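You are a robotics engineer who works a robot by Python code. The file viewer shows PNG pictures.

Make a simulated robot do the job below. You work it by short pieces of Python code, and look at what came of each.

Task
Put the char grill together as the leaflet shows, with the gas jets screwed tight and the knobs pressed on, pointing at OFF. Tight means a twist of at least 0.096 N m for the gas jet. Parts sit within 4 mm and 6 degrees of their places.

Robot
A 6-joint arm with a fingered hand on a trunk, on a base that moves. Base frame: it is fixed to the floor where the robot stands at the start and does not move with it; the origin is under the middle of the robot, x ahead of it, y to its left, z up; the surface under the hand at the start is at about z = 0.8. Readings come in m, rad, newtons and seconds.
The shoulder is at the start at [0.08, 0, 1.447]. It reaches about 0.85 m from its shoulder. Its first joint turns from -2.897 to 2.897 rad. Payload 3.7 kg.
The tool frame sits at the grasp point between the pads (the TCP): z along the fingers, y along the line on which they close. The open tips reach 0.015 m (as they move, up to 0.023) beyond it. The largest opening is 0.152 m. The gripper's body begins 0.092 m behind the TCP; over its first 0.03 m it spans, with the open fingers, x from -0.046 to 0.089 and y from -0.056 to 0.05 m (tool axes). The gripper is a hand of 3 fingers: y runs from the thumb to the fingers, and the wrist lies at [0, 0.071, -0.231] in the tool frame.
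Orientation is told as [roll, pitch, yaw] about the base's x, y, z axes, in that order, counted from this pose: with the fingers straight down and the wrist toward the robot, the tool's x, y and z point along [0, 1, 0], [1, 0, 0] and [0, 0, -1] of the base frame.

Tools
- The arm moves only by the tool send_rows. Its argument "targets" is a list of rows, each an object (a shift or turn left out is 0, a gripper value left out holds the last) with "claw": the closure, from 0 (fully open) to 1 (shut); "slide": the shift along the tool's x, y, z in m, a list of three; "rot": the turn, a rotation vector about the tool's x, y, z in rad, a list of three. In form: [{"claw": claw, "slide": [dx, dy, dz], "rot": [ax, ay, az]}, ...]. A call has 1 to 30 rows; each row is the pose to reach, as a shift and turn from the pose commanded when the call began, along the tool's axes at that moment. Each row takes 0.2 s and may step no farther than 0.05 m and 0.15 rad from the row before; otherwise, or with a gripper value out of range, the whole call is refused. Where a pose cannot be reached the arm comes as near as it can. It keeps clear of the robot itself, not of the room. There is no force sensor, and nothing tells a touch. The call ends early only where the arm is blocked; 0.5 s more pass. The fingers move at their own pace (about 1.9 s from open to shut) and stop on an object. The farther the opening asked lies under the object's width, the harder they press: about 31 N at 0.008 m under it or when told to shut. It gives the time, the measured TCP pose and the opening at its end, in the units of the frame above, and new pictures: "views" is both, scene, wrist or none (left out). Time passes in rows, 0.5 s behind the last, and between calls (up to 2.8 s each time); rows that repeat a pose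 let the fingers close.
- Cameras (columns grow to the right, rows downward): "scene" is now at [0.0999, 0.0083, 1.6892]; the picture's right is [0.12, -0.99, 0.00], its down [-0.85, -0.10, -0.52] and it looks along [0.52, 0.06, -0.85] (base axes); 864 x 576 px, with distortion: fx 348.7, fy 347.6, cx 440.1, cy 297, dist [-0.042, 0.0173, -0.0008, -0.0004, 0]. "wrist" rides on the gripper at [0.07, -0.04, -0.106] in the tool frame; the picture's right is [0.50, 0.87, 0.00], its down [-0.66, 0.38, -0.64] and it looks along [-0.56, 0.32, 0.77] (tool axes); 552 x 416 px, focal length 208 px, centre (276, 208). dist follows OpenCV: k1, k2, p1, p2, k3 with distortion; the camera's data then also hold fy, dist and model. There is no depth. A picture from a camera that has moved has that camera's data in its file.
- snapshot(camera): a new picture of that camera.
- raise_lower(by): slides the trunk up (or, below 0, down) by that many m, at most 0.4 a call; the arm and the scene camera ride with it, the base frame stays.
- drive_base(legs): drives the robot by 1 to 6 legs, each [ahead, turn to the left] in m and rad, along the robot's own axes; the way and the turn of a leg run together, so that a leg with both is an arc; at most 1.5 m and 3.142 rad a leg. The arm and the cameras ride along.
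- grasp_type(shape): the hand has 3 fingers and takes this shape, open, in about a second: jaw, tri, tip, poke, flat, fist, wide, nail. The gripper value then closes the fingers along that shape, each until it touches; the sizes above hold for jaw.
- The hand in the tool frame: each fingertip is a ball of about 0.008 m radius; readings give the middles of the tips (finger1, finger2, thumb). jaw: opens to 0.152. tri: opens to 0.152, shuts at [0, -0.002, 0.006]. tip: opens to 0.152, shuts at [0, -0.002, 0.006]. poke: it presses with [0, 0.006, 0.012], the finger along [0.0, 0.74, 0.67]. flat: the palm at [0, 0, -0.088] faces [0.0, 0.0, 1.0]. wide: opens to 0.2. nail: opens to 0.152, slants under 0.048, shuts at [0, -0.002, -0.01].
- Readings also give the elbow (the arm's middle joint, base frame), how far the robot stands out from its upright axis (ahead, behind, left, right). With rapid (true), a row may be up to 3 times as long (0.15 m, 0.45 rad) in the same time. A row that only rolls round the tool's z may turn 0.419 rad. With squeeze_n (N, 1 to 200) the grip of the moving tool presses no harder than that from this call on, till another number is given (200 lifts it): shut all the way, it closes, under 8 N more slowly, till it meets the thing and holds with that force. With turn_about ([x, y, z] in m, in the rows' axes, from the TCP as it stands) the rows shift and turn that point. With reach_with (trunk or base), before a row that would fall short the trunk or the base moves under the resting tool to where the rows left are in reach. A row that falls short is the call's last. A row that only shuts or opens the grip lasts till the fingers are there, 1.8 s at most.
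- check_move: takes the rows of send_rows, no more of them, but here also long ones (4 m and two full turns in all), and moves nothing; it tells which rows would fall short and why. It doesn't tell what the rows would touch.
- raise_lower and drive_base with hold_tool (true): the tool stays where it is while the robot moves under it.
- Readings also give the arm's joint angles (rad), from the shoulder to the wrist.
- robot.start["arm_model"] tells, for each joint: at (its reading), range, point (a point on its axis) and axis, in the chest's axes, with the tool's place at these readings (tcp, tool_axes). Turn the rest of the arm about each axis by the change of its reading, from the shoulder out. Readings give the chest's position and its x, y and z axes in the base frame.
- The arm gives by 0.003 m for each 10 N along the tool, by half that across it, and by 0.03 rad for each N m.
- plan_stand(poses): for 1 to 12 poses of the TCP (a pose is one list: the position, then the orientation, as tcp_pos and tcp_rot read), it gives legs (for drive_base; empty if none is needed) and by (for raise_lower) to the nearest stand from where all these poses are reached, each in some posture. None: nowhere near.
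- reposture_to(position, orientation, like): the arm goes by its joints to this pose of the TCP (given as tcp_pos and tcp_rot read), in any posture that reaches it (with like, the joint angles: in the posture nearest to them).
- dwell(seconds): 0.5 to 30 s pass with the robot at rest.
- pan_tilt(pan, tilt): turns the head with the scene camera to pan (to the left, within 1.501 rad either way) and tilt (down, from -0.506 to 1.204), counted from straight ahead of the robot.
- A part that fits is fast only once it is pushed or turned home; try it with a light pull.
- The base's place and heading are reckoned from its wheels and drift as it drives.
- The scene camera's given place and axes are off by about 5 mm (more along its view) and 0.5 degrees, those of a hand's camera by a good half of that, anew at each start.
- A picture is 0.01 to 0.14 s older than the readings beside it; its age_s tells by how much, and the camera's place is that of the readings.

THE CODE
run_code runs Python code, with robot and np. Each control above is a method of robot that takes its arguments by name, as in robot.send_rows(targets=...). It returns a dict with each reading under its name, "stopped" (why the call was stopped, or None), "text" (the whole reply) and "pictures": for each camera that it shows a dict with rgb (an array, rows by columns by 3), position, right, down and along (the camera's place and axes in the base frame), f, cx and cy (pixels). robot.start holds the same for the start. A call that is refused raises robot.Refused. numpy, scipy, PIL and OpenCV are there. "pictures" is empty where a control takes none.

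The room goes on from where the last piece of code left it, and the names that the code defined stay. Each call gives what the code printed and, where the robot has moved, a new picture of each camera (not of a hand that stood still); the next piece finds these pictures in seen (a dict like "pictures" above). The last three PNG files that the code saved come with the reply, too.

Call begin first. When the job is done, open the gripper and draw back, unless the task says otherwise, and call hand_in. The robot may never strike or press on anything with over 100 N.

Request:
begin()

```text
The code runs in /workdir/runs/start0.
time: 0.0
tcp_pos: [0.5205, 0.1281, 0.9227]
tcp_rot: [0.0, 0.0, -0.001]
width: 0.1519
shape: jaw
fingertips: [[0.0727, 0.0423, 0.0056], [-0.0734, 0.0425, 0.0062], [-0.0008, -0.0843, 0.0055]]
joint angles: [-0.244, 0.853, 0.0, 0.478, 0.173, -2.011, 0.262]
elbow: [0.3511, 0.0681, 1.2484]
trunk travel left (down, up): [-0.807, 0.033]
robot x, y, heading: [-0.0019, -0.0019, 0.002]
stands out: [0.648, 0.268, 0.304, 0.304]
chest position: [0.0005, 0.0004, 1.4468]
chest axes: [[1.0, 0.0, 0.0], [0.0, 1.0, 0.0], [0.0, 0.0, 1.0]]
head pan, tilt: [0.117, 1.019]
at 0 s; pictures: scene, wrist
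```

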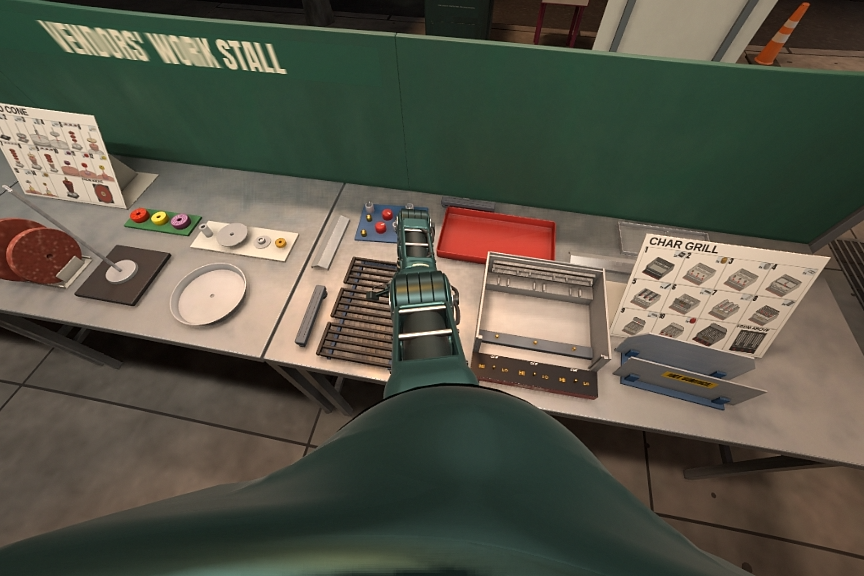

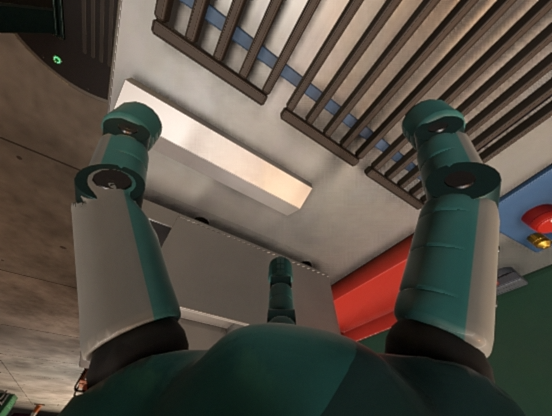

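```python
import cv2, json, os, time
from PIL import Image
print(robot.start.keys())
print(robot.start['arm_model'])
for k,v in robot.start['pictures'].items():
    print(k,{a:(b if a!='rgb' else b.shape) for a,b in v.items()})
print(robot.start['text'])
def crop(p,box,s,name):
    im=p['rgb'] if isinstance(p,dict) else p
    x0,y0,x1,y1=box
    c=cv2.resize(im[y0:y1,x0:x1],None,fx=s,fy=s,interpolation=cv2.INTER_CUBIC)
    Image.fromarray(c).save(name)
P0=robot.start['pictures']['scene']
crop(P0,(600,220,840,420),5,'a.png')
crop(P0,(280,180,620,410),4,'b.png')
print(os.listdir('.'))
```

```text
dict_keys(['stopped', 'text', 'time', 'tcp_pos', 'tcp_rot', 'width', 'shape', 'fingertips', 'joint angles', 'elbow', 'trunk travel left (down, up)', 'robot x, y, heading', 'stands out', 'chest position', 'chest axes', 'head pan, tilt', 'pictures', 'arm_model'])
{'at': [-0.244, 0.85434, 0.0, 0.47822, 0.17261, -2.0101, 0.2625], 'range': [[-2.86234, 2.86234], [-1.15192, 2.16421], [0.0, 0.0], [0.03491, 2.56563], [-2.86234, 2.86234], [-2.00713, 0.95993], [-3.00197, 3.00197]], 'point': [[0.0799, -0.0001, 0.0983], [0.0799, -0.0001, 0.0001], [0.1549, 0.0186, -0.0672], [0.352, 0.0677, -0.1976], [0.423, 0.0854, -0.2515], [0.5908, 0.1271, -0.2935], [0.5458, 0.1271, -0.3471]], 'axis': [[0.0, 0.0, -1.0], [0.2416, -0.9704, 0.0], [0.0, 0.0, 0.0], [0.2416, -0.9704, 0.0], [0.9429, 0.2348, -0.2361], [0.1987, -0.9658, -0.1669], [-0.6428, 0.0001, -0.766]], 'slides': [False, False, False, False, False, False, False], 'tcp': [0.5201, 0.1272, -0.5241], 'tool_axes': [[0.0001, 1.0, 0.0001], [1.0, -0.0001, 0.0], [0.0, 0.0001, -1.0]]}
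scene {'position': array([0.0999, 0.0083, 1.6892]), 'right': array([ 0.1167, -0.9932,  0.    ]), 'down': array([-0.8464, -0.0994, -0.5232]), 'along': array([ 0.5197,  0.061 , -0.8522]), 'f': 348.7, 'cx': 440.1, 'cy': 297.0, 'fy': 347.6, 'dist': array([-0.042 ,  0.0173, -0.0008, -0.0004,  0.    ]), 'model': 'radial', 'age_s': 0.034, 'rgb': (576, 864, 3)}
wrist {'position': array([0.4798, 0.196 , 1.0286]), 'right': array([ 8.662e-01,  4.998e-01, -2.000e-04]), 'down': array([ 0.3828, -0.663 ,  0.6433]), 'along': array([ 0.3214, -0.5574, -0.7655]), 'f': 208.4, 'cx': 276.0, 'cy': 208.0, 'age_s': 0.03, 'rgb': (416, 552, 3)}
time: 0.0
tcp_pos: [0.5205, 0.1281, 0.9227]
tcp_rot: [0.0, 0.0, -0.001]
width: 0.1519
shape: jaw
fingertips: [[0.0727, 0.0423, 0.0056], [-0.0734, 0.0425, 0.0062], [-0.0008, -0.0843, 0.0055]]
joint angles: [-0.244, 0.853, 0.0, 0.478, 0.173, -2.011, 0.262]
elbow: [0.3511, 0.0681, 1.2484]
trunk travel left (down, up): [-0.807, 0.033]
robot x, y, heading: [-0.0019, -0.0019, 0.002]
stands out: [0.648, 0.268, 0.304, 0.304]
chest position: [0.0005, 0.0004, 1.4468]
chest axes: [[1.0, 0.0, 0.0], [0.0, 1.0, 0.0], [0.0, 0.0, 1.0]]
head pan, tilt: [0.117, 1.019]
['now.json', '.link', '.new', 'a.png', '.mark', '.shown', 'printed.txt', 'pics', 'b.png']
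at 0 s; pictures: a.png, b.png
```

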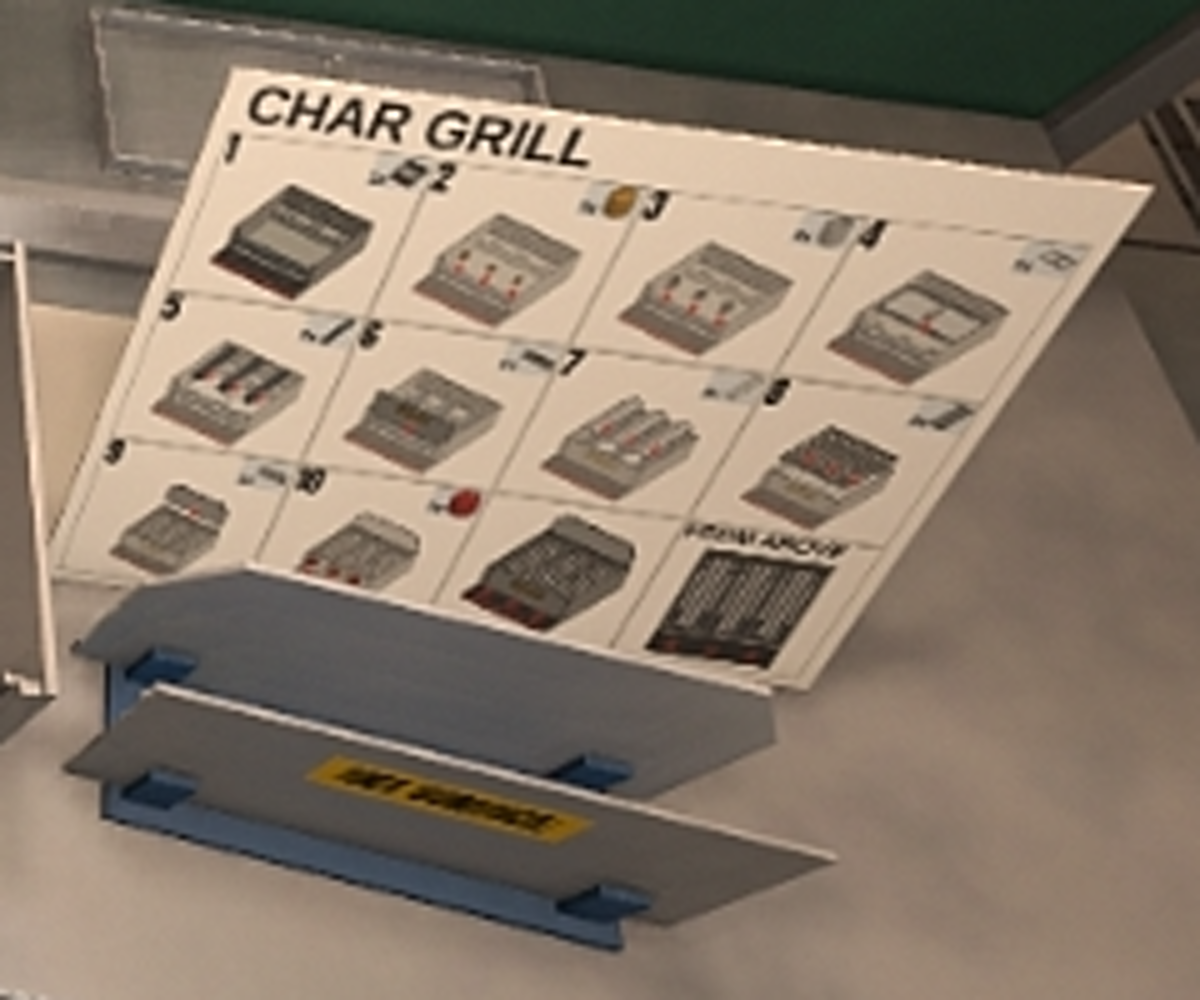

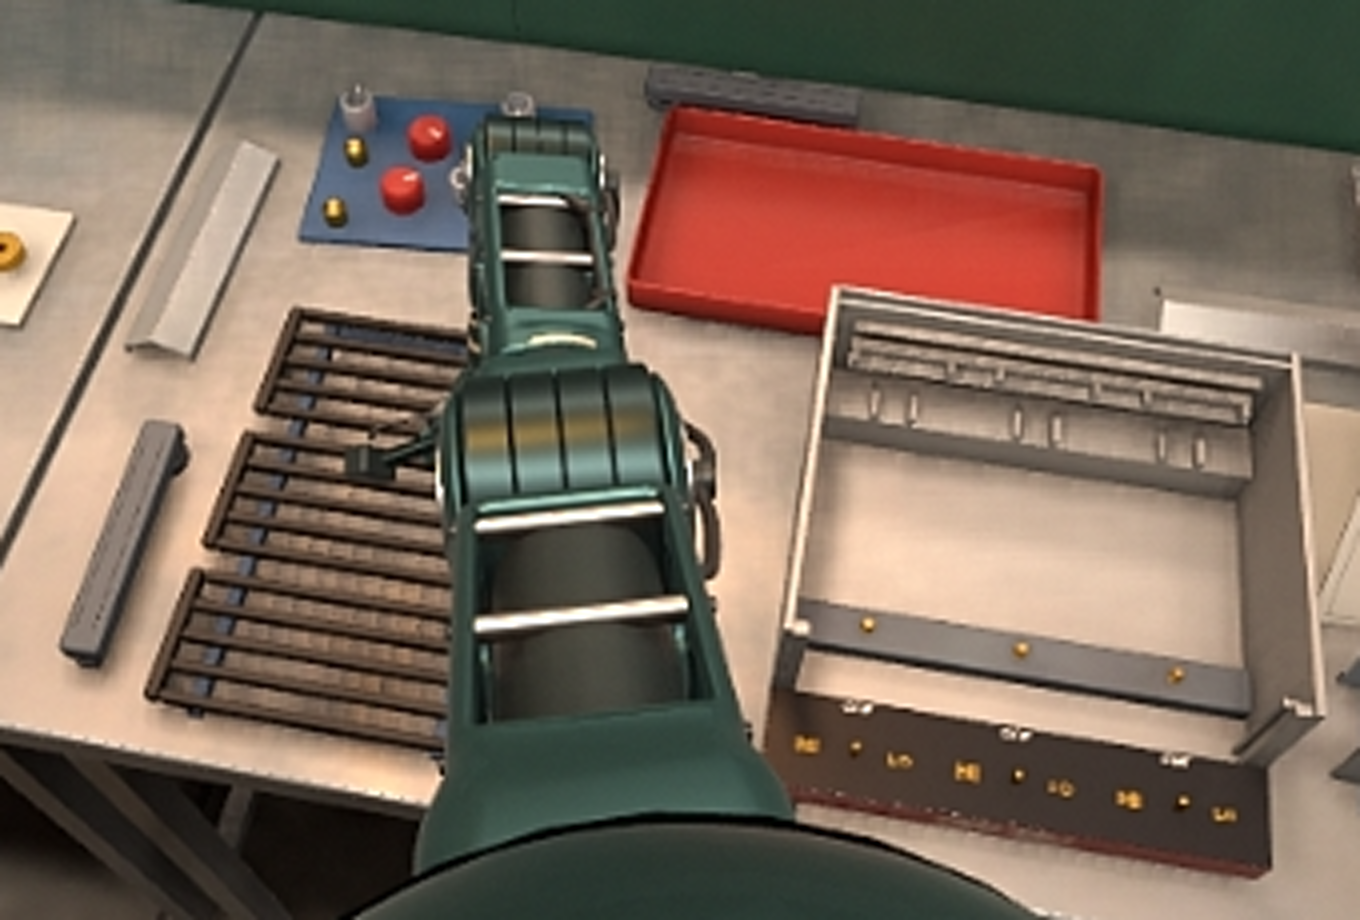

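```python
lib = r'''
import numpy as np, cv2, json, os, time, pickle
from PIL import Image
from scipy.spatial.transform import Rotation as Rot
np.set_printoptions(precision=4, suppress=True, linewidth=160)
R0=np.array([[0,1,0],[1,0,0],[0,0,-1.]]).T
def rpy2R(r): return Rot.from_euler('xyz',r).as_matrix()@R0
def R2rpy(R): return Rot.from_matrix(R@R0.T).as_euler('xyz')
def Rx(a): return Rot.from_rotvec([a,0,0]).as_matrix()
def Ry(a): return Rot.from_rotvec([0,a,0]).as_matrix()
def Rz(a): return Rot.from_rotvec([0,0,a]).as_matrix()
def Kof(p):
    return np.array([[p['f'],0,p['cx']],[0,p.get('fy',p['f']),p['cy']],[0,0,1.]]), np.array(p.get('dist',np.zeros(5)),float)
def camR(p):
    M=np.array([p['right'],p['down'],p['along']],float).T
    U,_,Vt=np.linalg.svd(M); return U@Vt
def ray(p,u,v):
    K,d=Kof(p)
    n=cv2.undistortPoints(np.array([[[u,v]]],float),K,d)[0,0]
    r=camR(p)@np.array([n[0],n[1],1.]); return r/np.linalg.norm(r)
def onz(p,u,v,z):
    r=ray(p,u,v); o=np.array(p['position']); return o+r*(z-o[2])/r[2]
def onplane(p,u,v,pt,n):
    r=ray(p,u,v); o=np.array(p['position']); n=np.array(n,float); return o+r*((np.array(pt)-o)@n)/(r@n)
def proj(p,X):
    X=np.atleast_2d(np.array(X,float)); K,d=Kof(p)
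    c=(X-p['position'])@camR(p)
    uv,_=cv2.projectPoints(c,np.zeros(3),np.zeros(3),K,d); return uv[:,0,:]
def tri(obs):
    A=np.zeros((3,3));b=np.zeros(3)
    for p,u,v in obs:
        r=ray(p,u,v);M=np.eye(3)-np.outer(r,r);A+=M;b+=M@p['position']
    X=np.linalg.solve(A,b)
    return X,[np.round(proj(p,X)[0]-[u,v],2) for p,u,v in obs]
def crop(p,box,s,name,grid=0,pts=None,gain=1.0,gamma=1.0,lines=None):
    im=p['rgb'] if isinstance(p,dict) else p
    x0,y0,x1,y1=[int(b) for b in box]
    x0=max(x0,0);y0=max(y0,0)
    c=cv2.resize(im[y0:y1,x0:x1],None,fx=s,fy=s,interpolation=cv2.INTER_CUBIC)
    if gain!=1 or gamma!=1: c=np.clip(255*(c/255.*gain)**gamma,0,255).astype(np.uint8)
    c=np.ascontiguousarray(c)
    f=lambda u,v:(int(round((u-x0+.5)*s-.5)),int(round((v-y0+.5)*s-.5)))
    if grid:
        for u in range((x0//grid+1)*grid,x1,grid):
            a=f(u,y0)[0]; cv2.line(c,(a,0),(a,8),(0,255,255),1); cv2.putText(c,str(u),(a-12,20),0,0.4,(0,255,255),1)
            for v in range((y0//grid+1)*grid,y1,grid):
                cv2.circle(c,f(u,v),1,(0,255,255),-1)
        for v in range((y0//grid+1)*grid,y1,grid):
            a=f(x0,v)[1]; cv2.line(c,(0,a),(8,a),(0,255,255),1); cv2.putText(c,str(v),(10,a+4),0,0.4,(0,255,255),1)
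    if pts is not None:
        for u,v in np.atleast_2d(pts):
            if abs(u)<5000 and abs(v)<5000: cv2.drawMarker(c,f(u,v),(0,255,0),cv2.MARKER_CROSS,9,1)
    if lines is not None:
        for L in lines:
            for a,b in zip(L[:-1],L[1:]):
                if max(abs(a).max(),abs(b).max())<5000: cv2.line(c,f(*a),f(*b),(0,255,0),1,cv2.LINE_AA)
    if name: Image.fromarray(c).save(name)
    return c
'''
open('lib.py','w').write(lib); exec(lib)
for n,(u,v,z) in dict(tableFL=(263,358,.8),tableFR=(860,465,.8),tableBL=(345,183,.8),tableBR=(810,245,.8),gFL=(472,378,.8),gFR=(597,399,.8),gBL=(487,290,.8),leafBL=(611,336,.8),leafBR=(761,357,.8),rackFL=(621,383,.8),rackFR=(724,409,.8),mat=(355,240,.8),tray=(437,256,.8)).items():
    print(n,onz(P0,u,v,z))
```

```text
tableFL [0.391  0.5287 0.8   ]
tableFR [ 0.295  -0.9612  0.8   ]
tableBL [1.1033 0.4877 0.8   ]
tableBR [ 0.9933 -1.1501  0.8   ]
gFL [ 0.4033 -0.0404  0.8   ]
gFR [ 0.3834 -0.3631  0.8   ]
gBL [ 0.6835 -0.0664  0.8   ]
leafBL [ 0.5694 -0.423   0.8   ]
leafBR [ 0.5508 -0.8332  0.8   ]
rackFL [ 0.4331 -0.4312  0.8   ]
rackFR [ 0.3922 -0.686   0.8   ]
mat [0.8314 0.3802 0.8   ]
tray [0.7956 0.1001 0.8   ]
at 0 s; pictures: none, as the robot has not moved
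```

```python
lib2 = r'''
from scipy.optimize import least_squares
AM=robot.start['arm_model']
Q0=np.array(AM['at']); QP=np.array(AM['point']); QA=np.array(AM['axis']); QR=np.array(AM['range'])
QA=np.array([a/np.linalg.norm(a) if np.linalg.norm(a)>0 else a for a in QA])
TCP0=np.array(AM['tcp']); TA0=np.array(AM['tool_axes']).T
U_,_,V_=np.linalg.svd(TA0); TA0=U_@V_
def rodr(a,t):
    K=np.array([[0,-a[2],a[1]],[a[2],0,-a[0]],[-a[1],a[0],0]])
    return np.eye(3)+np.sin(t)*K+(1-np.cos(t))*K@K
def fk(q,full=False):
    R=np.eye(3);t=np.zeros(3);pts=[];axs=[]
    for i in range(7):
        pts.append(R@QP[i]+t);axs.append(R@QA[i])
        if i==2: continue
        Ri=rodr(QA[i],q[i]-Q0[i]); ti=QP[i]-Ri@QP[i]
        t=R@ti+t;R=R@Ri
    if full: return R@TCP0+t,R@TA0,np.array(pts),np.array(axs)
    return R@TCP0+t,R@TA0
IDX=[0,1,3,4,5,6]
def ik(p,R,q0,iters=40):
    q=np.array(q0,float).copy()
    for k in range(iters):
        pp,RR,pts,axs=fk(q,True)
        e=np.r_[p-pp,Rot.from_matrix(R@RR.T).as_rotvec()]
        if np.abs(e).max()<1e-5: break
        J=np.array([np.r_[np.cross(axs[i],pp-pts[i]),axs[i]] for i in IDX]).T
        dq=J.T@np.linalg.solve(J@J.T+1e-5*np.eye(6),e)
        m=np.abs(dq).max()
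        if m>0.4: dq*=0.4/m
        q[IDX]+=dq
    return q,np.abs(e).max()
def margin(q):
    return np.min(np.minimum(q-QR[:,0],QR[:,1]-q)[IDX])
WR=np.array([0,0.0707,-0.2306])
def ikall(p,R):
    w=p+R@WR
    az=-np.arctan2(w[1],w[0]-0.08)
    out=[]
    for s in [(0,-1.5,0),(1.5,-1.5,0),(-1.5,-1.5,0),(0,0.7,0),(2.5,0.7,2.5),(-2.5,0.7,-2.5),(2.5,-1.5,2.5),(0,-1.5,2.5),(0,-1.5,-2.5),(1.5,0.7,-1.5),(-1.5,0.7,1.5)]:
        q,e=ik(p,R,[az,0.8,0,1.0,*s],60)
        if e<1e-3:
            q=(q+np.pi)%(2*np.pi)-np.pi
            if q[3]>0 and not any(np.abs(q-o).max()<0.01 for o in out): out.append(q)
    return sorted(out,key=lambda q:-margin(q))
class S_: pass
S=S_()
def upd(r):
    S.r=r; S.p=np.array(r['tcp_pos']); S.rpy=np.array(r['tcp_rot']); S.R=rpy2R(S.rpy); S.q=np.array(r['joint angles']); S.w=r['width']
    S.chest=np.array(r['chest position']); S.cR=np.array(r['chest axes']).T; S.base=np.array(r['robot x, y, heading']); S.tips=np.array(r['fingertips'])
    if r.get('stopped'): print('STOPPED:',r['stopped'])
    return r
def toch(p,R,chest=None,cR=None):
    chest=S.chest if chest is None else chest; cR=S.cR if cR is None else cR
    return cR.T@(np.array(p)-chest), cR.T@R
def st():
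    print('t',S.r['time'],'p',S.p,'rpy',S.rpy,'w',S.w,'q',S.q,'chest',S.chest,'base',S.base)
'''
open('lib2.py','w').write(lib2); exec(lib2)
upd(robot.start); st()
print(fk(S.q))
pts=fk(Q0,True)[2]
print(np.linalg.norm(pts[3]-pts[1]),np.linalg.norm(pts[5]-pts[3]))
for pos in [(0.45,-0.2,0.87),(0.55,-0.2,0.87)]:
  for dz in [0,-0.15,-0.3]:
    print(pos,dz)
    for yaw in np.arange(-180,180,30):
        p,R=toch(pos,rpy2R([0,0,np.radians(yaw)]),chest=S.chest+[0,0,dz])
        sols=[q for q in ikall(p,R) if margin(q)>-0.2]
        print('  ',yaw,[(np.round(q,2).tolist(),round(margin(q),2)) for q in sols])
```

```text
t 0.0 p [0.5205 0.1281 0.9227] rpy [ 0.     0.    -0.001] w 0.1519 q [-0.244  0.853  0.     0.478  0.173 -2.011  0.262] chest [0.0005 0.0004 1.4468] base [-0.0019 -0.0019  0.002 ]
(array([ 0.5191,  0.1271, -0.5247]), array([[-0.0003,  1.    , -0.0025],
       [ 1.    ,  0.0003,  0.0002],
       [ 0.0002, -0.0025, -1.    ]]))
0.34310426986559056 0.2641034077780898
(0.45, -0.2, 0.87) 0
   -180 [([0.59, 0.18, 0.0, 1.46, 0.42, -1.07, 2.46], np.float64(0.55)), ([0.59, 0.18, 0.0, 1.46, -2.72, 1.07, -0.69], np.float64(-0.11))]
   -150 [([0.65, 0.27, 0.0, 1.33, 0.65, -1.35, 1.9], np.float64(0.66))]
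   -120 [([0.66, 0.4, 0.0, 1.14, 0.69, -1.63, 1.44], np.float64(0.38))]
   -90 [([0.63, 0.53, 0.0, 0.9, 0.57, -1.85, 0.98], np.float64(0.16))]
   -60 [([0.57, 0.66, 0.0, 0.67, 0.32, -1.95, 0.5], np.float64(0.06))]
   -30 [([0.5, 0.73, 0.0, 0.53, 0.02, -1.95, 0.02], np.float64(0.05))]
   0 [([0.43, 0.67, 0.0, 0.64, -0.29, -1.95, -0.45], np.float64(0.06))]
   30 [([0.37, 0.55, 0.0, 0.88, -0.55, -1.86, -0.93], np.float64(0.14))]
   60 [([0.33, 0.41, 0.0, 1.11, -0.69, -1.66, -1.39], np.float64(0.35))]
   90 [([0.34, 0.28, 0.0, 1.31, -0.67, -1.38, -1.85], np.float64(0.63))]
   120 [([0.39, 0.19, 0.0, 1.45, -0.46, -1.09, -2.39], np.float64(0.61)), ([0.39, 0.19, 0.0, 1.45, 2.69, 1.09, 0.75], np.float64(-0.13))]
   150 [([0.49, 0.15, 0.0, 1.5, -0.03, -0.95, -3.1], np.float64(-0.1))]
(0.45, -0.2, 0.87) -0.15
   -180 [([0.59, 0.27, 0.0, 1.91, 0.37, -1.58, 2.67], np.float64(0.33))]
   -150 [([0.65, 0.35, 0.0, 1.8, 0.65, -1.78, 2.23], np.float64(0.23))]
   -120 [([0.66, 0.45, 0.0, 1.63, 0.79, -2.04, 1.82], np.float64(-0.03))]
   -90 []
   -60 []
   -30 []
   0 []
   30 []
   60 [([0.33, 0.46, 0.0, 1.61, -0.8, -2.07, -1.78], np.float64(-0.06))]
   90 [([0.34, 0.36, 0.0, 1.78, -0.67, -1.81, -2.18], np.float64(0.2))]
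   120 [([0.39, 0.28, 0.0, 1.9, -0.4, -1.59, -2.62], np.float64(0.38))]
   150 [([0.49, 0.25, 0.0, 1.95, -0.02, -1.5, -3.12], np.float64(-0.11))]
(0.45, -0.2, 0.87) -0.3
   -180 [([0.59, 0.58, 0.0, 2.12, 0.41, -2.05, 2.87], np.float64(-0.04))]
   -150 [([0.65, 0.62, 0.0, 2.0, 0.79, -2.15, 2.57], np.float64(-0.14))]
   -120 []
   -90 []
   -60 []
   -30 []
   0 []
   30 []
   60 []
   90 [([0.34, 0.63, 0.0, 1.98, -0.82, -2.16, -2.53], np.float64(-0.15))]
   120 [([0.39, 0.58, 0.0, 2.11, -0.46, -2.06, -2.84], np.float64(-0.05))]
   150 [([0.49, 0.56, 0.0, 2.16, -0.02, -2.02, -3.13], np.float64(-0.12))]
(0.55, -0.2, 0.87) 0
   -180 [([0.47, 0.48, 0.0, 0.99, 0.39, -0.87, 2.52], np.float64(0.48)), ([0.47, 0.48, 0.0, 0.99, -2.75, 0.87, -0.62], np.float64(0.09))]
   -150 [([0.52, 0.6, 0.0, 0.78, 0.68, -1.09, 1.86], np.float64(0.75)), ([0.52, 0.6, 0.0, 0.78, -2.46, 1.09, -1.28], np.float64(-0.13))]
   -120 []
   -90 []
   -60 []
   -30 []
   0 []
   30 []
   60 []
   90 [([0.27, 0.7, 0.0, 0.59, -0.73, -1.18, -1.59], np.float64(0.56))]
   120 [([0.31, 0.52, 0.0, 0.92, -0.55, -0.96, -2.2], np.float64(0.81)), ([0.31, 0.52, 0.0, 0.92, 2.59, 0.96, 0.95], np.float64(-0.01))]
   150 [([0.38, 0.46, 0.0, 1.03, -0.12, -0.8, -2.95], np.float64(0.05)), ([0.38, 0.46, 0.0, 1.03, 3.02, 0.8, 0.19], np.float64(-0.15))]
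(0.55, -0.2, 0.87) -0.15
   -180 [([0.47, 0.51, 0.0, 1.53, 0.3, -1.4, 2.72], np.float64(0.28))]
   -150 [([0.52, 0.58, 0.0, 1.39, 0.59, -1.57, 2.22], np.float64(0.43))]
   -120 [([0.54, 0.7, 0.0, 1.17, 0.72, -1.81, 1.75], np.float64(0.2))]
   -90 [([0.52, 0.84, 0.0, 0.88, 0.67, -2.02, 1.25], np.float64(-0.01))]
   -60 [([0.48, 1.02, 0.0, 0.51, 0.41, -2.1, 0.68], np.float64(-0.1))]
   -30 []
   0 []
   30 [([0.3, 0.92, 0.0, 0.72, -0.57, -2.08, -1.0], np.float64(-0.07))]
   60 [([0.27, 0.76, 0.0, 1.04, -0.72, -1.91, -1.53], np.float64(0.1))]
   90 [([0.27, 0.63, 0.0, 1.3, -0.67, -1.68, -2.0], np.float64(0.33))]
   120 [([0.31, 0.54, 0.0, 1.47, -0.45, -1.47, -2.48], np.float64(0.52))]
   150 [([0.38, 0.49, 0.0, 1.56, -0.09, -1.35, -3.01], np.float64(-0.01))]
(0.55, -0.2, 0.87) -0.3
   -180 [([0.47, 0.74, 0.0, 1.73, 0.3, -1.81, 2.85], np.float64(0.15))]
   -150 [([0.52, 0.79, 0.0, 1.6, 0.63, -1.92, 2.46], np.float64(0.09))]
   -120 [([0.54, 0.88, 0.0, 1.4, 0.84, -2.1, 2.07], np.float64(-0.1))]
   -90 []
   -60 []
   -30 []
   0 []
   30 []
   60 [([0.27, 0.93, 0.0, 1.29, -0.88, -2.2, -1.87], np.float64(-0.2))]
   90 [([0.27, 0.83, 0.0, 1.51, -0.75, -2.0, -2.28], np.float64(0.01))]
   120 [([0.31, 0.76, 0.0, 1.68, -0.47, -1.85, -2.67], np.float64(0.15))]
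   150 [([0.38, 0.73, 0.0, 1.76, -0.09, -1.79, -3.05], np.float64(-0.05))]
at 0 s; pictures: none, as the robot has not moved
```

```python
lib3 = r'''
from scipy.spatial.transform import Slerp
LOG=[]
PICS={}
def sync():
    S.pc=S.p.copy(); S.Rc=S.R.copy()
def down(yaw,pitch=0,roll=0):
    # degrees; yaw first about the tool's own vertical, then lean about base y (pitch) and x (roll)
    return Rx(np.radians(roll))@Ry(np.radians(pitch))@Rz(np.radians(yaw))@R0
def interp(p0,Ra,p1,Rb,step=0.03,ang=0.12,about=None):
    rv=Rot.from_matrix(Ra.T@Rb).as_rotvec()
    a=np.zeros(3) if about is None else np.array(about)
    n=int(max(1,np.ceil((np.linalg.norm(p1-p0)+np.linalg.norm(a)*np.linalg.norm(rv))/step-1e-6),np.ceil(np.linalg.norm(rv)/ang-1e-6)))
    out=[]
    for i in range(1,n+1):
        t=i/n; R=Ra@Rot.from_rotvec(rv*t).as_matrix()
        out.append(((p0+Ra@a)*(1-t)+(p1+Rb@a)*t-R@a,R))
    return out
def simpath(poses,q=None,chest=None,cR=None):
    q=S.q.copy() if q is None else np.array(q); mm=9; ee=0; jump=0
    for p,R in poses:
        pc,Rc=toch(p,R,chest,cR); q2,e=ik(pc,Rc,q); jump=max(jump,np.abs(q2-q).max()); q=q2; mm=min(mm,margin(q)); ee=max(ee,e)
    return q,mm,ee,jump
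def send(poses,claw=None,views='none',check=True,**kw):
    if check:
        q,mm,ee,jump=simpath(poses)
        if mm<-0.01 or ee>2e-3 or jump>0.6:
            raise RuntimeError(f'path bad: margin {mm:.3f} err {ee:.4f} jump {jump:.2f} q {q}')
    r=None
    for i in range(0,len(poses),30):
        ch=poses[i:i+30]; rows=[]
        for j,(p,R) in enumerate(ch):
            row={'slide':(S.Rc.T@(p-S.pc)).tolist(),'rot':Rot.from_matrix(S.Rc.T@R).as_rotvec().tolist()}
            if claw is not None: row['claw']=float(claw if np.isscalar(claw) else claw[i+j])
            rows.append(row)
        last=i+30>=len(poses)
        a=dict(kw)
        if last and views!='none': a['views']=views
        r=upd(robot.send_rows(targets=rows,**a))
        if r.get('stopped'):
            print(r['text'][:600]); sync(); return r
        S.pc=np.array(ch[-1][0],float).copy(); S.Rc=ch[-1][1].copy()
    return r
def goto(p=None,R=None,step=0.03,ang=0.12,about=None,**kw):
    p=S.pc if p is None else np.array(p,float); R=S.Rc if R is None else R
    return send(interp(S.pc,S.Rc,p,R,step,ang,about),**kw)
def via(wps,step=0.03,ang=0.12,**kw):
    p,R=S.pc,S.Rc; poses=[]
    for p1,R1 in wps:
        p1=p if p1 is None else np.array(p1,float); R1=R if R1 is None else R1
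        poses+=interp(p,R,p1,R1,step,ang); p,R=p1,R1
    return send(poses,**kw)
def rel(d,**kw): return goto(S.pc+np.array(d,float),**kw)
def grip(c,n=1,**kw): return send([(S.pc,S.Rc)]*n,claw=c,check=False,**kw)
def err():
    return (S.p-S.pc)*1000, np.degrees(Rot.from_matrix(S.R@S.Rc.T).as_rotvec())
def snap(cam,name=None):
    r=robot.snapshot(camera=cam); p=r['pictures'][cam]
    p['tcp']=S.p.copy(); p['R']=S.R.copy(); p['base']=S.base.copy(); p['chest']=S.chest.copy(); p['tips']=S.tips.copy()
    if name: PICS[name]=p
    return p
def look(pan,tilt,name=None):
    upd(robot.pan_tilt(pan=float(pan),tilt=float(tilt))); return snap('scene',name)
def lookat(X,name=None):
    d=S.cR.T@(np.array(X)-S.chest)-[0.06,0,0.24]
    return look(np.clip(np.arctan2(d[1],d[0]),-1.5,1.5),np.clip(np.arctan2(-d[2],np.hypot(d[0],d[1])),-0.5,1.2),name)
def trunk(by,hold=False):
    r=upd(robot.raise_lower(by=float(by),hold_tool=True) if hold else robot.raise_lower(by=float(by))); 
    if not hold: sync()
    return r
def drive(legs,**kw):
    r=upd(robot.drive_base(legs=[[float(a),float(b)] for a,b in legs],**kw)); sync(); return r
def shape(s):
    return upd(robot.grasp_type(shape=s))
def repost(p,R,like=None):
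    a=dict(position=[float(x) for x in p],orientation=[float(x) for x in R2rpy(R)])
    if like is not None: a['like']=[float(x) for x in like]
    r=upd(robot.reposture_to(**a)); S.pc=np.array(p,float); S.Rc=R.copy()
    if r.get('stopped'): sync()
    return r
'''
open('lib3.py','w').write(lib3); exec(lib3)
sync()
for wp in [[((0.5,0.13,1.0),down(10,-25)),((0.45,0.2,1.1),down(90,-20))]]:
    p,R=S.pc,S.Rc; poses=[]
    for p1,R1 in wp:
        poses+=interp(p,R,np.array(p1),R1); p,R=np.array(p1),R1
    q=S.q
    for ps in poses:
        q,mm,ee,j=simpath([ps],q); print(q,round(mm,2),round(ee,4))
```

```text
[-0.27    0.6507  0.      0.9865  0.1457 -2.2114  0.2847] -0.2 0.0
[-0.2964  0.544   0.      1.2689  0.0982 -2.2875  0.2673] -0.28 0.0
[-0.324   0.4627  0.      1.4876  0.0399 -2.3261  0.2333] -0.32 0.0
[-0.3529  0.3942  0.      1.6706 -0.0255 -2.3413  0.1891] -0.33 0.0
[-0.3857  0.4039  0.      1.6862 -0.1122 -2.3825  0.0647] -0.38 0.0
[-0.4189  0.4131  0.      1.7017 -0.2062 -2.4163 -0.0687] -0.41 0.0
[-0.4524  0.4216  0.      1.7172 -0.3064 -2.4421 -0.2101] -0.43 0.0
[-0.4861  0.4294  0.      1.7329 -0.4107 -2.4593 -0.3578] -0.45 0.0
[-0.5198  0.4366  0.      1.7489 -0.5167 -2.4676 -0.5093] -0.46 0.0
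[-0.5535  0.4431  0.      1.7654 -0.6211 -2.4671 -0.6618] -0.46 0.0
[-0.587   0.4489  0.      1.7823 -0.721  -2.4582 -0.8126] -0.45 0.0
[-0.6203  0.454   0.      1.7999 -0.8138 -2.4416 -0.9592] -0.43 0.0
[-0.6533  0.4586  0.      1.8181 -0.8976 -2.4181 -1.1001] -0.41 0.0
[-0.6857  0.4627  0.      1.837  -0.9711 -2.389  -1.2344] -0.38 0.0
[-0.7176  0.4663  0.      1.8567 -1.034  -2.3553 -1.3619] -0.35 0.0
[-0.7488  0.4696  0.      1.8772 -1.0862 -2.318  -1.4832] -0.31 0.0
at 0 s; pictures: none, as the robot has not moved
```

```python
def trypath(wps,verbose=True,q=None,p=None,R=None,chest=None):
    p=S.pc if p is None else p; R=S.Rc if R is None else R; q=S.q if q is None else q
    for p1,R1 in wps:
        p1=p if p1 is None else np.array(p1,float); R1=R if R1 is None else R1
        q,mm,ee,j=simpath(interp(p,R,p1,R1),q,chest); p,R=p1,R1
        if verbose: print(p1,q,'min',round(mm,2),'end',round(margin(q),2),round(ee,4),round(j,2))
    return q
wps=[((0.53,0.13,0.925),down(15,-15)),((0.53,0.15,0.95),down(60,-20)),((0.5,0.2,1.02),down(120,-20)),((0.25,0.5,1.08),down(160,-10,20))]
trypath(wps)
```

```text
[0.53  0.13  0.925] [-0.3137  0.5771  0.      1.0718 -0.0397 -2.0969  0.0636] min -0.1 end -0.09 0.0 0.22
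[0.53 0.15 0.95] [-0.481   0.492   0.      1.2732 -0.56   -2.0351 -0.6457] min -0.1 end -0.03 0.0 0.1
[0.5  0.2  1.02] [-0.7034  0.3606  0.      1.6699 -0.939  -1.7801 -1.6088] min -0.02 end 0.23 0.0 0.11
[0.25 0.5  1.08] [-1.4286  0.5718  0.      1.5702 -0.8423 -1.8451 -1.5571] min 0.1 end 0.16 0.0 0.06
at 0 s; pictures: none, as the robot has not moved
```

```python
wps=[((0.5205,0.128,0.9227),down(-15)),((0.5205,0.128,0.9227),down(-60)),((0.52,0.13,0.94),down(-120)),((0.5,0.2,1.02),down(-160,-10))]
trypath(wps)
wps=[((0.5205,0.128,0.9227),down(15)),((0.5205,0.128,0.9227),down(60)),((0.52,0.13,0.94),down(120)),((0.5,0.2,1.02),down(150,-10)),((0.25,0.5,1.08),down(180,-10,20))]
trypath(wps)
```

```text
[0.5205 0.128  0.9227] [-0.2118  0.7948  0.      0.6034  0.3311 -2.0175  0.5216] min -0.01 end -0.01 0.0 0.09
[0.5205 0.128  0.9227] [-0.1389  0.5839  0.      1.0136  0.6654 -1.8355  1.287 ] min -0.0 end 0.17 0.0 0.11
[0.52 0.13 0.94] [-0.1679  0.3435  0.      1.4871  0.5298 -1.3701  2.2787] min 0.22 end 0.64 0.0 0.12
[0.5  0.2  1.02] [-0.5097  0.2545  0.      1.8799 -0.1709 -1.2861  3.2537] min -0.25 end -0.25 0.0 0.17
[0.5205 0.128  0.9227] [-0.2795  0.8863  0.      0.4092  0.0125 -1.9935  0.0187] min 0.0 end 0.01 0.0 0.08
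[0.5205 0.128  0.9227] [-0.378   0.7382  0.      0.7181 -0.4532 -1.9969 -0.7433] min -0.01 end 0.01 0.0 0.11
[0.52 0.13 0.94] [-0.4411  0.4617  0.      1.2941 -0.6986 -1.6597 -1.7526] min 0.02 end 0.35 0.0 0.12
[0.5  0.2  1.02] [-0.6346  0.3538  0.      1.7287 -0.7244 -1.5806 -2.1516] min 0.35 end 0.43 0.0 0.11
[0.25 0.5  1.08] [-1.431   0.4992  0.      1.6674 -0.8179 -1.6413 -1.8379] min 0.31 end 0.37 0.0 0.06
at 0 s; pictures: none, as the robot has not moved
```

```python
wps=[((0.5205,0.128,0.925),down(15)),((0.52,0.128,0.927),down(60)),((0.52,0.13,0.95),down(120)),((0.5,0.2,1.02),down(150,-10))]
r=via(wps,check=False); st(); print(err())
w1=snap('wrist','w1')
r=via([((0.25,0.5,1.08),down(180,-10,20))]); st(); print(err())
a=look(-0.1,0.95,'s1')
crop(a,(240,140,660,440),3,'a.png',grid=20)
crop(w1,(0,0,552,416),2,'b.png')
```

```text
t 1.8 p [0.522  0.1268 0.9256] rpy [0.005 0.001 0.659] w 0.1519 q [-0.328  0.848  0.     0.504 -0.229 -2.014 -0.358] chest [0.0003 0.0004 1.4468] base [-0.0019 -0.0019  0.002 ]
(array([ 22. , -73.2, -94.4]), array([   9.7021,    6.9065, -111.9328]))
Traceback (most recent call last):
  File "code7", line 5, in <module>
    r=via([((0.25,0.5,1.08),down(180,-10,20))]); st(); print(err())
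RuntimeError: path bad: margin 0.306 err 0.0000 jump 1.78 q [-1.4306  0.4993  0.      1.6673 -0.8176 -1.641  -1.838 ]
at 2 s; pictures: scene, wrist
```

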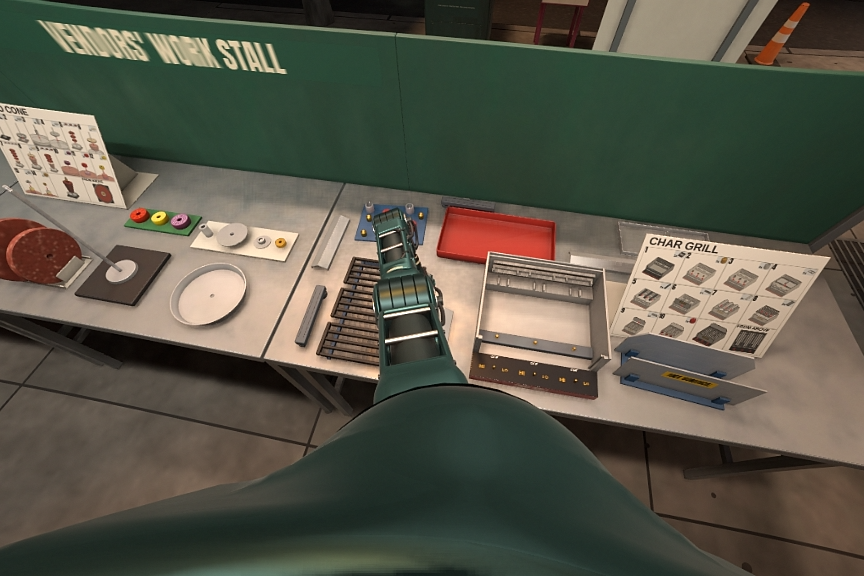

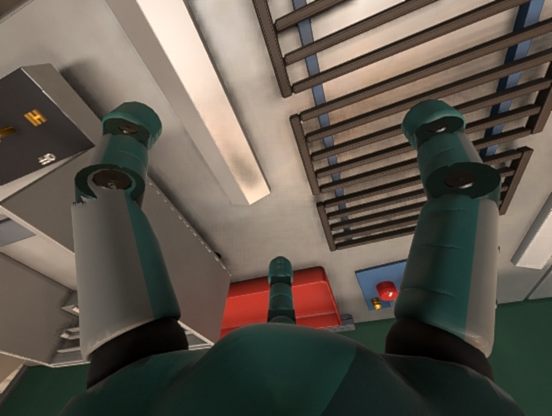

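```python
print(S.r['text']); print(S.r.keys())
```

```text
time: 1.8
tcp_pos: [0.522, 0.1268, 0.9256]
tcp_rot: [0.005, 0.001, 0.659]
width: 0.1519
shape: jaw
fingertips: [[0.0727, 0.0423, 0.0056], [-0.0734, 0.0425, 0.0062], [-0.0008, -0.0843, 0.0055]]
joint angles: [-0.328, 0.848, 0.0, 0.504, -0.229, -2.014, -0.358]
elbow: [0.3434, 0.0892, 1.247]
out of reach, approached as far as the arm can: row 7 (row 7: joint 5 at its end (1 is at the shoulder); short by 0.003 m and 0.052 rad)
joints allow a turn about the tool's z of: [3.316, -2.618]
trunk travel left (down, up): [-0.807, 0.033]
robot x, y, heading: [-0.0019, -0.0019, 0.002]
stands out: [0.638, 0.268, 0.304, 0.304]
chest position: [0.0003, 0.0004, 1.4468]
chest axes: [[1.0, 0.0, 0.0001], [0.0, 1.0, -0.0001], [-0.0001, 0.0001, 1.0]]
head pan, tilt: [0.117, 1.019]
dict_keys(['stopped', 'text', 'time', 'tcp_pos', 'tcp_rot', 'width', 'shape', 'fingertips', 'joint angles', 'elbow', 'out of reach, approached as far as the arm can', "joints allow a turn about the tool's z of", 'trunk travel left (down, up)', 'robot x, y, heading', 'stands out', 'chest position', 'chest axes', 'head pan, tilt', 'pictures'])
at 2 s; pictures: none, as the robot has not moved
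```

```python
lib3=lib3.replace("if r.get('stopped'):\n            print(r['text'][:600]); sync(); return r",
"bad=[k for k in r if k.startswith('out of reach')]\n        if r.get('stopped') or bad:\n            print(r['text']); sync(); raise RuntimeError('move ended early')")
open('lib3.py','w').write(lib3); exec(lib3)
sync()
wps=[((0.526,0.128,0.92),down(45)),((0.526,0.128,0.92),down(70)),((0.52,0.13,0.95),down(120)),((0.5,0.2,1.02),down(150,-10))]
trypath(wps)
r=via(wps,check=False); st(); print(err())
w1=snap('wrist','w1')
r=via([((0.25,0.5,1.08),down(180,-10,20))]); st(); print(err())
a=look(-0.1,0.95,'s1')
crop(a,(240,140,660,440),3,'a.png',grid=20)
crop(w1,(0,0,552,416),2,'b.png')
```

```text
[0.526 0.128 0.92 ] [-0.344   0.8706  0.      0.4318 -0.2983 -1.9362 -0.4567] min 0.03 end 0.07 0.0 0.05
[0.526 0.128 0.92 ] [-0.3916  0.7237  0.      0.7364 -0.5301 -1.9246 -0.8977] min 0.06 end 0.08 0.0 0.11
[0.52 0.13 0.95] [-0.441   0.4645  0.      1.3271 -0.7008 -1.6871 -1.7759] min 0.09 end 0.32 0.0 0.12
[0.5  0.2  1.02] [-0.6344  0.3542  0.      1.728  -0.7242 -1.5803 -2.1515] min 0.33 end 0.43 0.0 0.1
t 6.0 p [0.4996 0.2048 1.0188] rpy [-0.084  0.154  2.614] w 0.1519 q [-0.644  0.36   0.     1.712 -0.733 -1.578 -2.142] chest [0.     0.0005 1.4468] base [-0.0019 -0.0019  0.002 ]
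(array([-0.4,  4.8, -1.2]), array([-0.2804, -0.0381,  0.1182]))
t 9.2 p [0.2489 0.503  1.0764] rpy [-0.35   0.162  3.081] w 0.1519 q [-1.433  0.504  0.     1.648 -0.819 -1.635 -1.826] chest [-0.0005  0.0003  1.4478] base [-0.0019 -0.0019  0.002 ]
(array([-1.1,  3. , -3.6]), array([-0.22  ,  0.1229, -0.0578]))
at 10 s; pictures: scene, wrist, a.png, b.png
```

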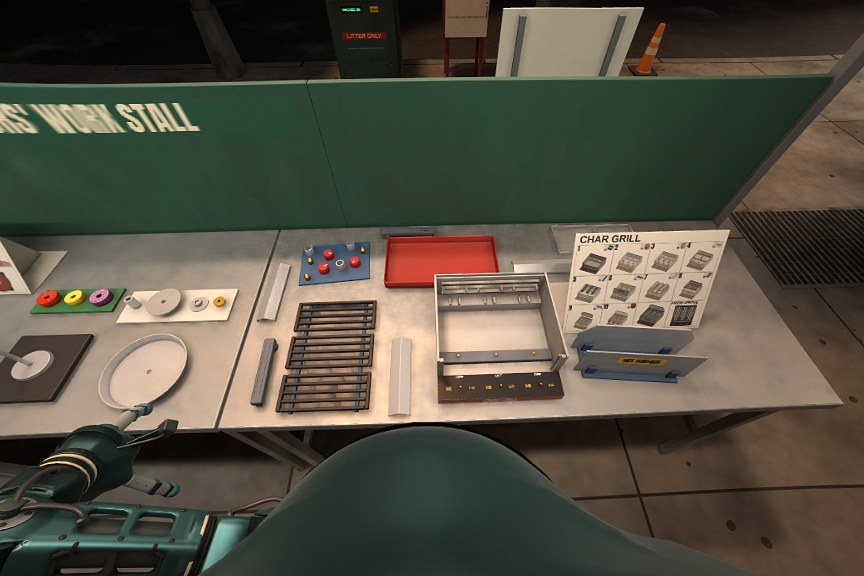

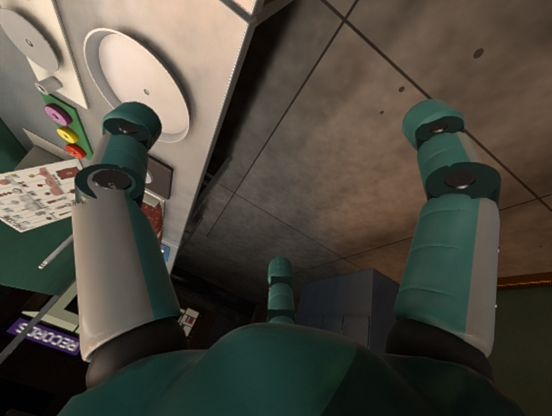

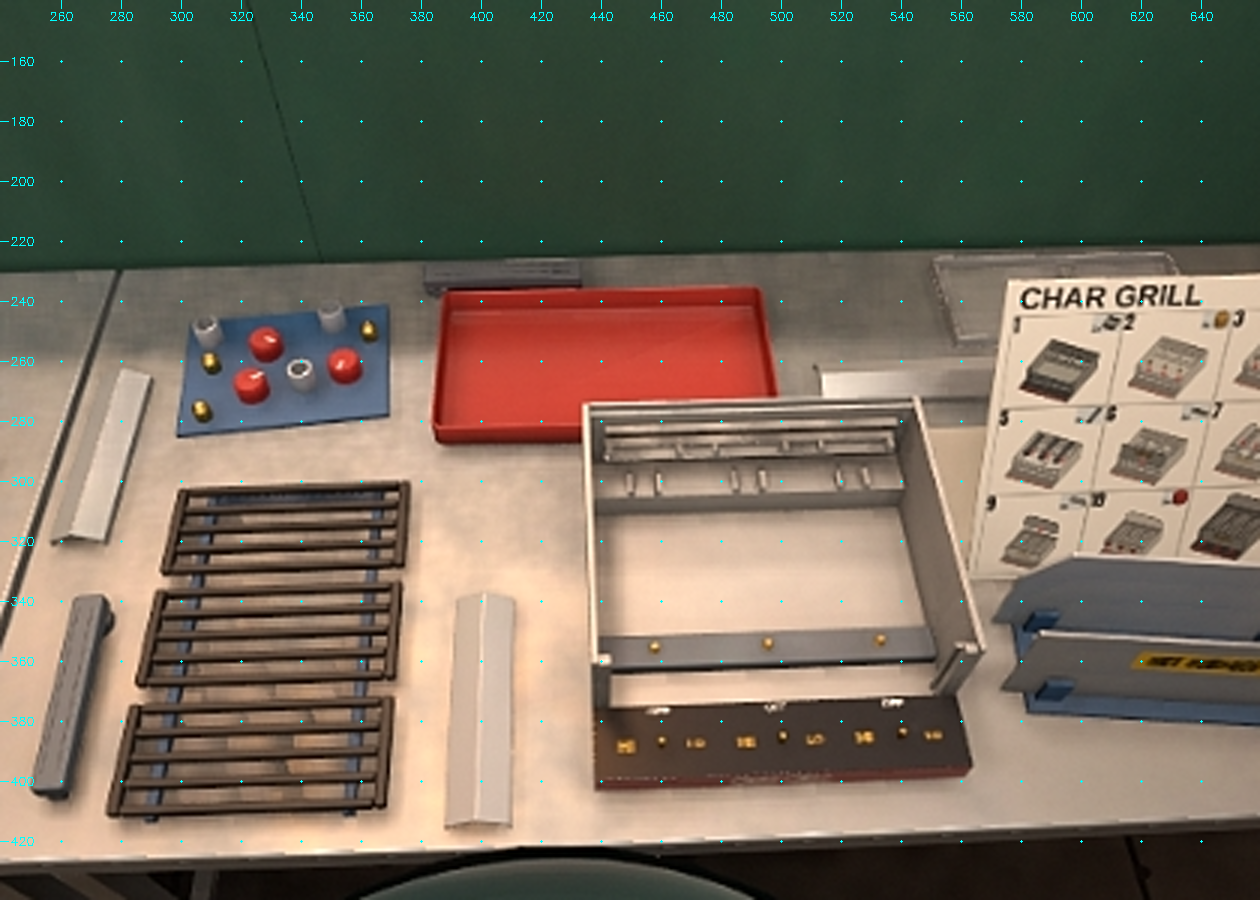

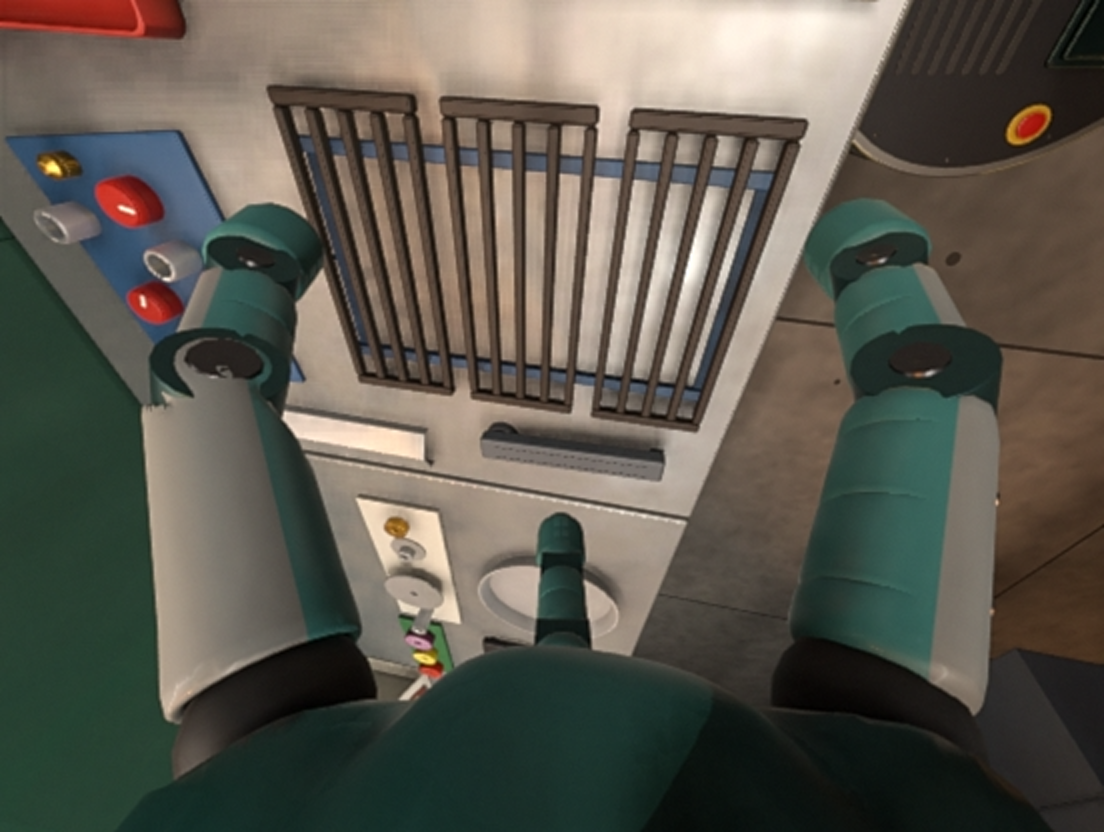

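```python
print(S.r['stands out'])
for p,R in [((0.08,0.55,1.0),down(-50,0,25)),((0.08,0.55,1.0),down(-50,0,0)),((0.08,0.55,1.0),down(-60,0,10))]:
    print([(q,margin(q)) for q in ikall(*toch(p,R))])
```

```text
[0.344, 0.268, 0.589, 0.304]
[(array([-1.4582,  0.3393,  0.    ,  1.5497,  0.627 , -1.0113,  2.1341]), np.float64(0.8678487527983805)), (array([-1.4578,  0.3393,  0.    ,  1.5495, -2.5143,  1.0111, -1.0079]), np.float64(-0.05120767834744733))]
[(array([-1.479 ,  0.6561,  0.    ,  1.1692,  0.4906, -1.323 ,  2.3533]), np.float64(0.6486291634501811)), (array([-1.4787,  0.656 ,  0.    ,  1.1692, -2.6509,  1.3229, -0.7886]), np.float64(-0.3629692591865048))]
[(array([-1.4919,  0.4934,  0.    ,  1.4118,  0.4211, -1.157 ,  2.4881]), np.float64(0.5138563834804017)), (array([-1.4916,  0.4933,  0.    ,  1.4118, -2.7203,  1.1569, -0.6538]), np.float64(-0.1970157409663793))]
at 10 s; pictures: none, as the robot has not moved
```

```python
goto((0.08,0.56,1.08),down(200,0,20))
repost((0.08,0.55,1.0),down(-50,0,10),like=[-1.46,0.34,0,1.55,0.63,-1.0,2.13]); st()
print(S.r['stands out'])
w=snap('wrist','w2'); crop(w,(0,0,552,416),2,'b.png',gamma=0.6,grid=20)
```

```text
t 17.2 p [0.0803 0.5501 0.9996] rpy [ 0.115  0.131 -0.869] w 0.1519 q [-1.473  0.518  0.     1.375  0.518 -1.23   2.304] chest [-0.     -0.0003  1.4479] base [-0.0019 -0.0019  0.002 ]
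[0.268, 0.268, 0.632, 0.304]
at 17 s; pictures: scene, wrist, b.png
```

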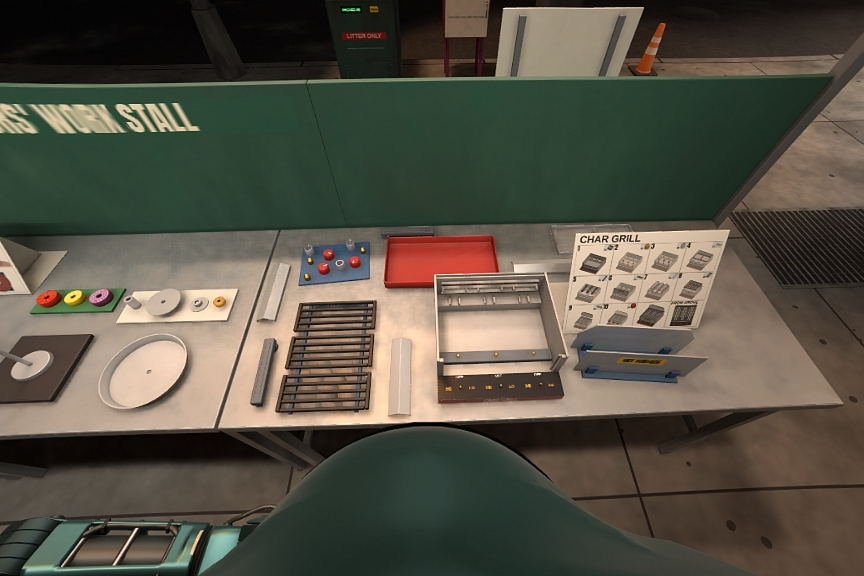

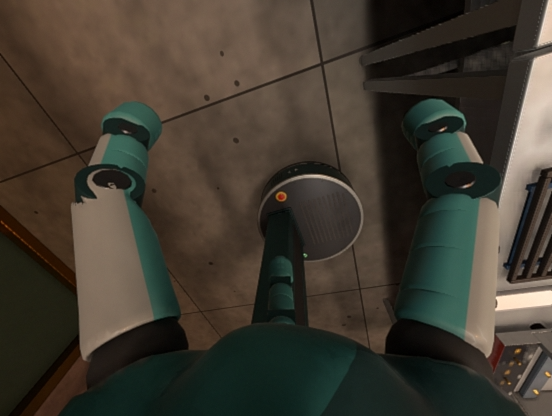

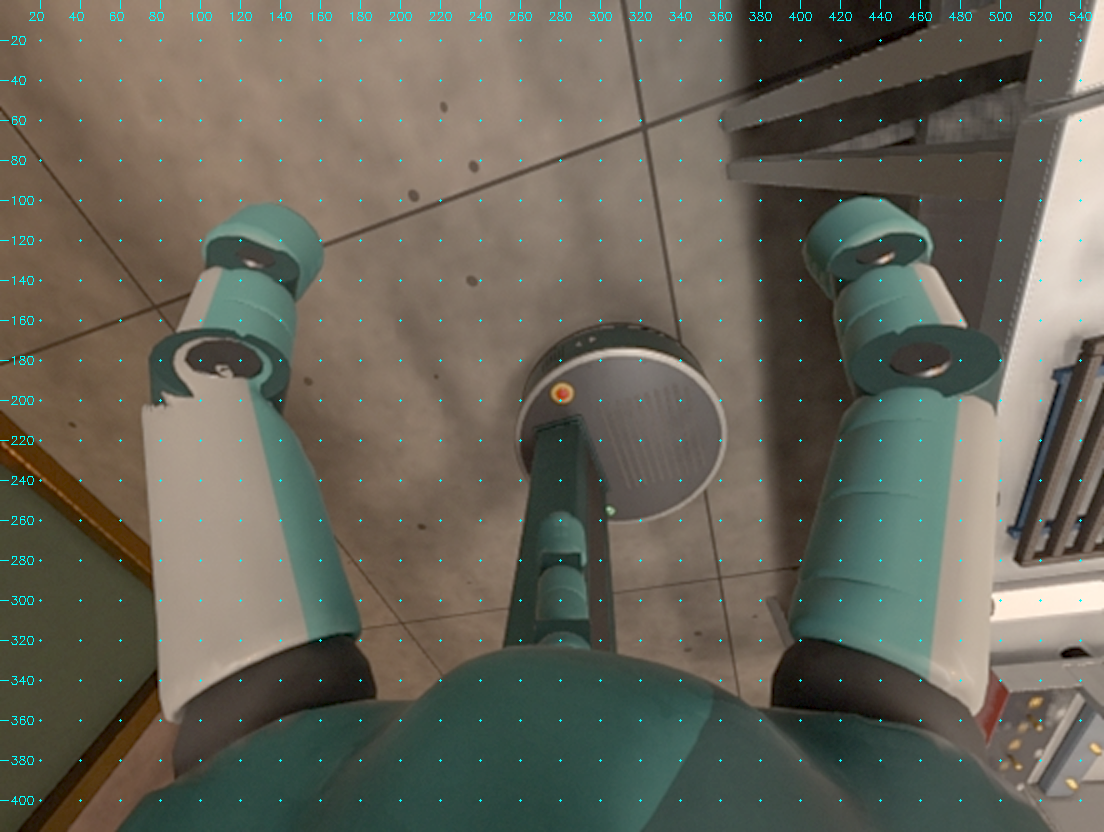

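```python
print('leg',onz(w,362,60,0),onz(w,364,84,0),onz(w,384,300,0))
for z in (0.2,0.25,0.3): print(z,onz(w,362,215,z),onz(w,258,218,z),onz(w,291,208,z),onz(w,268,213,z))
trunk(-0.4); st()
a=look(-0.1,0.62,'s2')
crop(a,(200,150,760,450),2.5,'a.png',grid=20)
wps=[((0.08,0.55,0.6),down(15,-25,0))]
trypath(wps)
via(wps)
w=snap('wrist','w3'); crop(w,(0,0,552,416),2,'b.png',gamma=0.5,grid=20)
```

```text
leg [0.4287 0.5849 0.    ] [0.4241 0.492  0.    ] [ 0.3609 -1.0841  0.    ]
0.2 [ 0.2771 -0.0648  0.2   ] [-0.2386  0.0814  0.2   ] [-0.0534  0.0861  0.2   ] [-0.1765  0.0942  0.2   ]
0.25 [ 0.2678 -0.0283  0.25  ] [-0.2197  0.1099  0.25  ] [-0.0446  0.1145  0.25  ] [-0.161   0.1221  0.25  ]
0.3 [0.2586 0.0083 0.3   ] [-0.2008  0.1385  0.3   ] [-0.0358  0.1428  0.3   ] [-0.1455  0.15    0.3   ]
t 22.7 p [0.0796 0.5497 0.6008] rpy [ 0.117  0.129 -0.867] w 0.1519 q [-1.475  0.518  0.     1.377  0.517 -1.232  2.302] chest [0.001  0.0006 1.0465] base [-0.0019 -0.0019  0.002 ]
[0.08 0.55 0.6 ] [-1.6349  1.0608  0.      0.3653  0.2519 -1.5818  1.3949] min 0.33 end 0.33 0.0 0.2
at 27 s; pictures: scene, wrist, a.png, b.png
```

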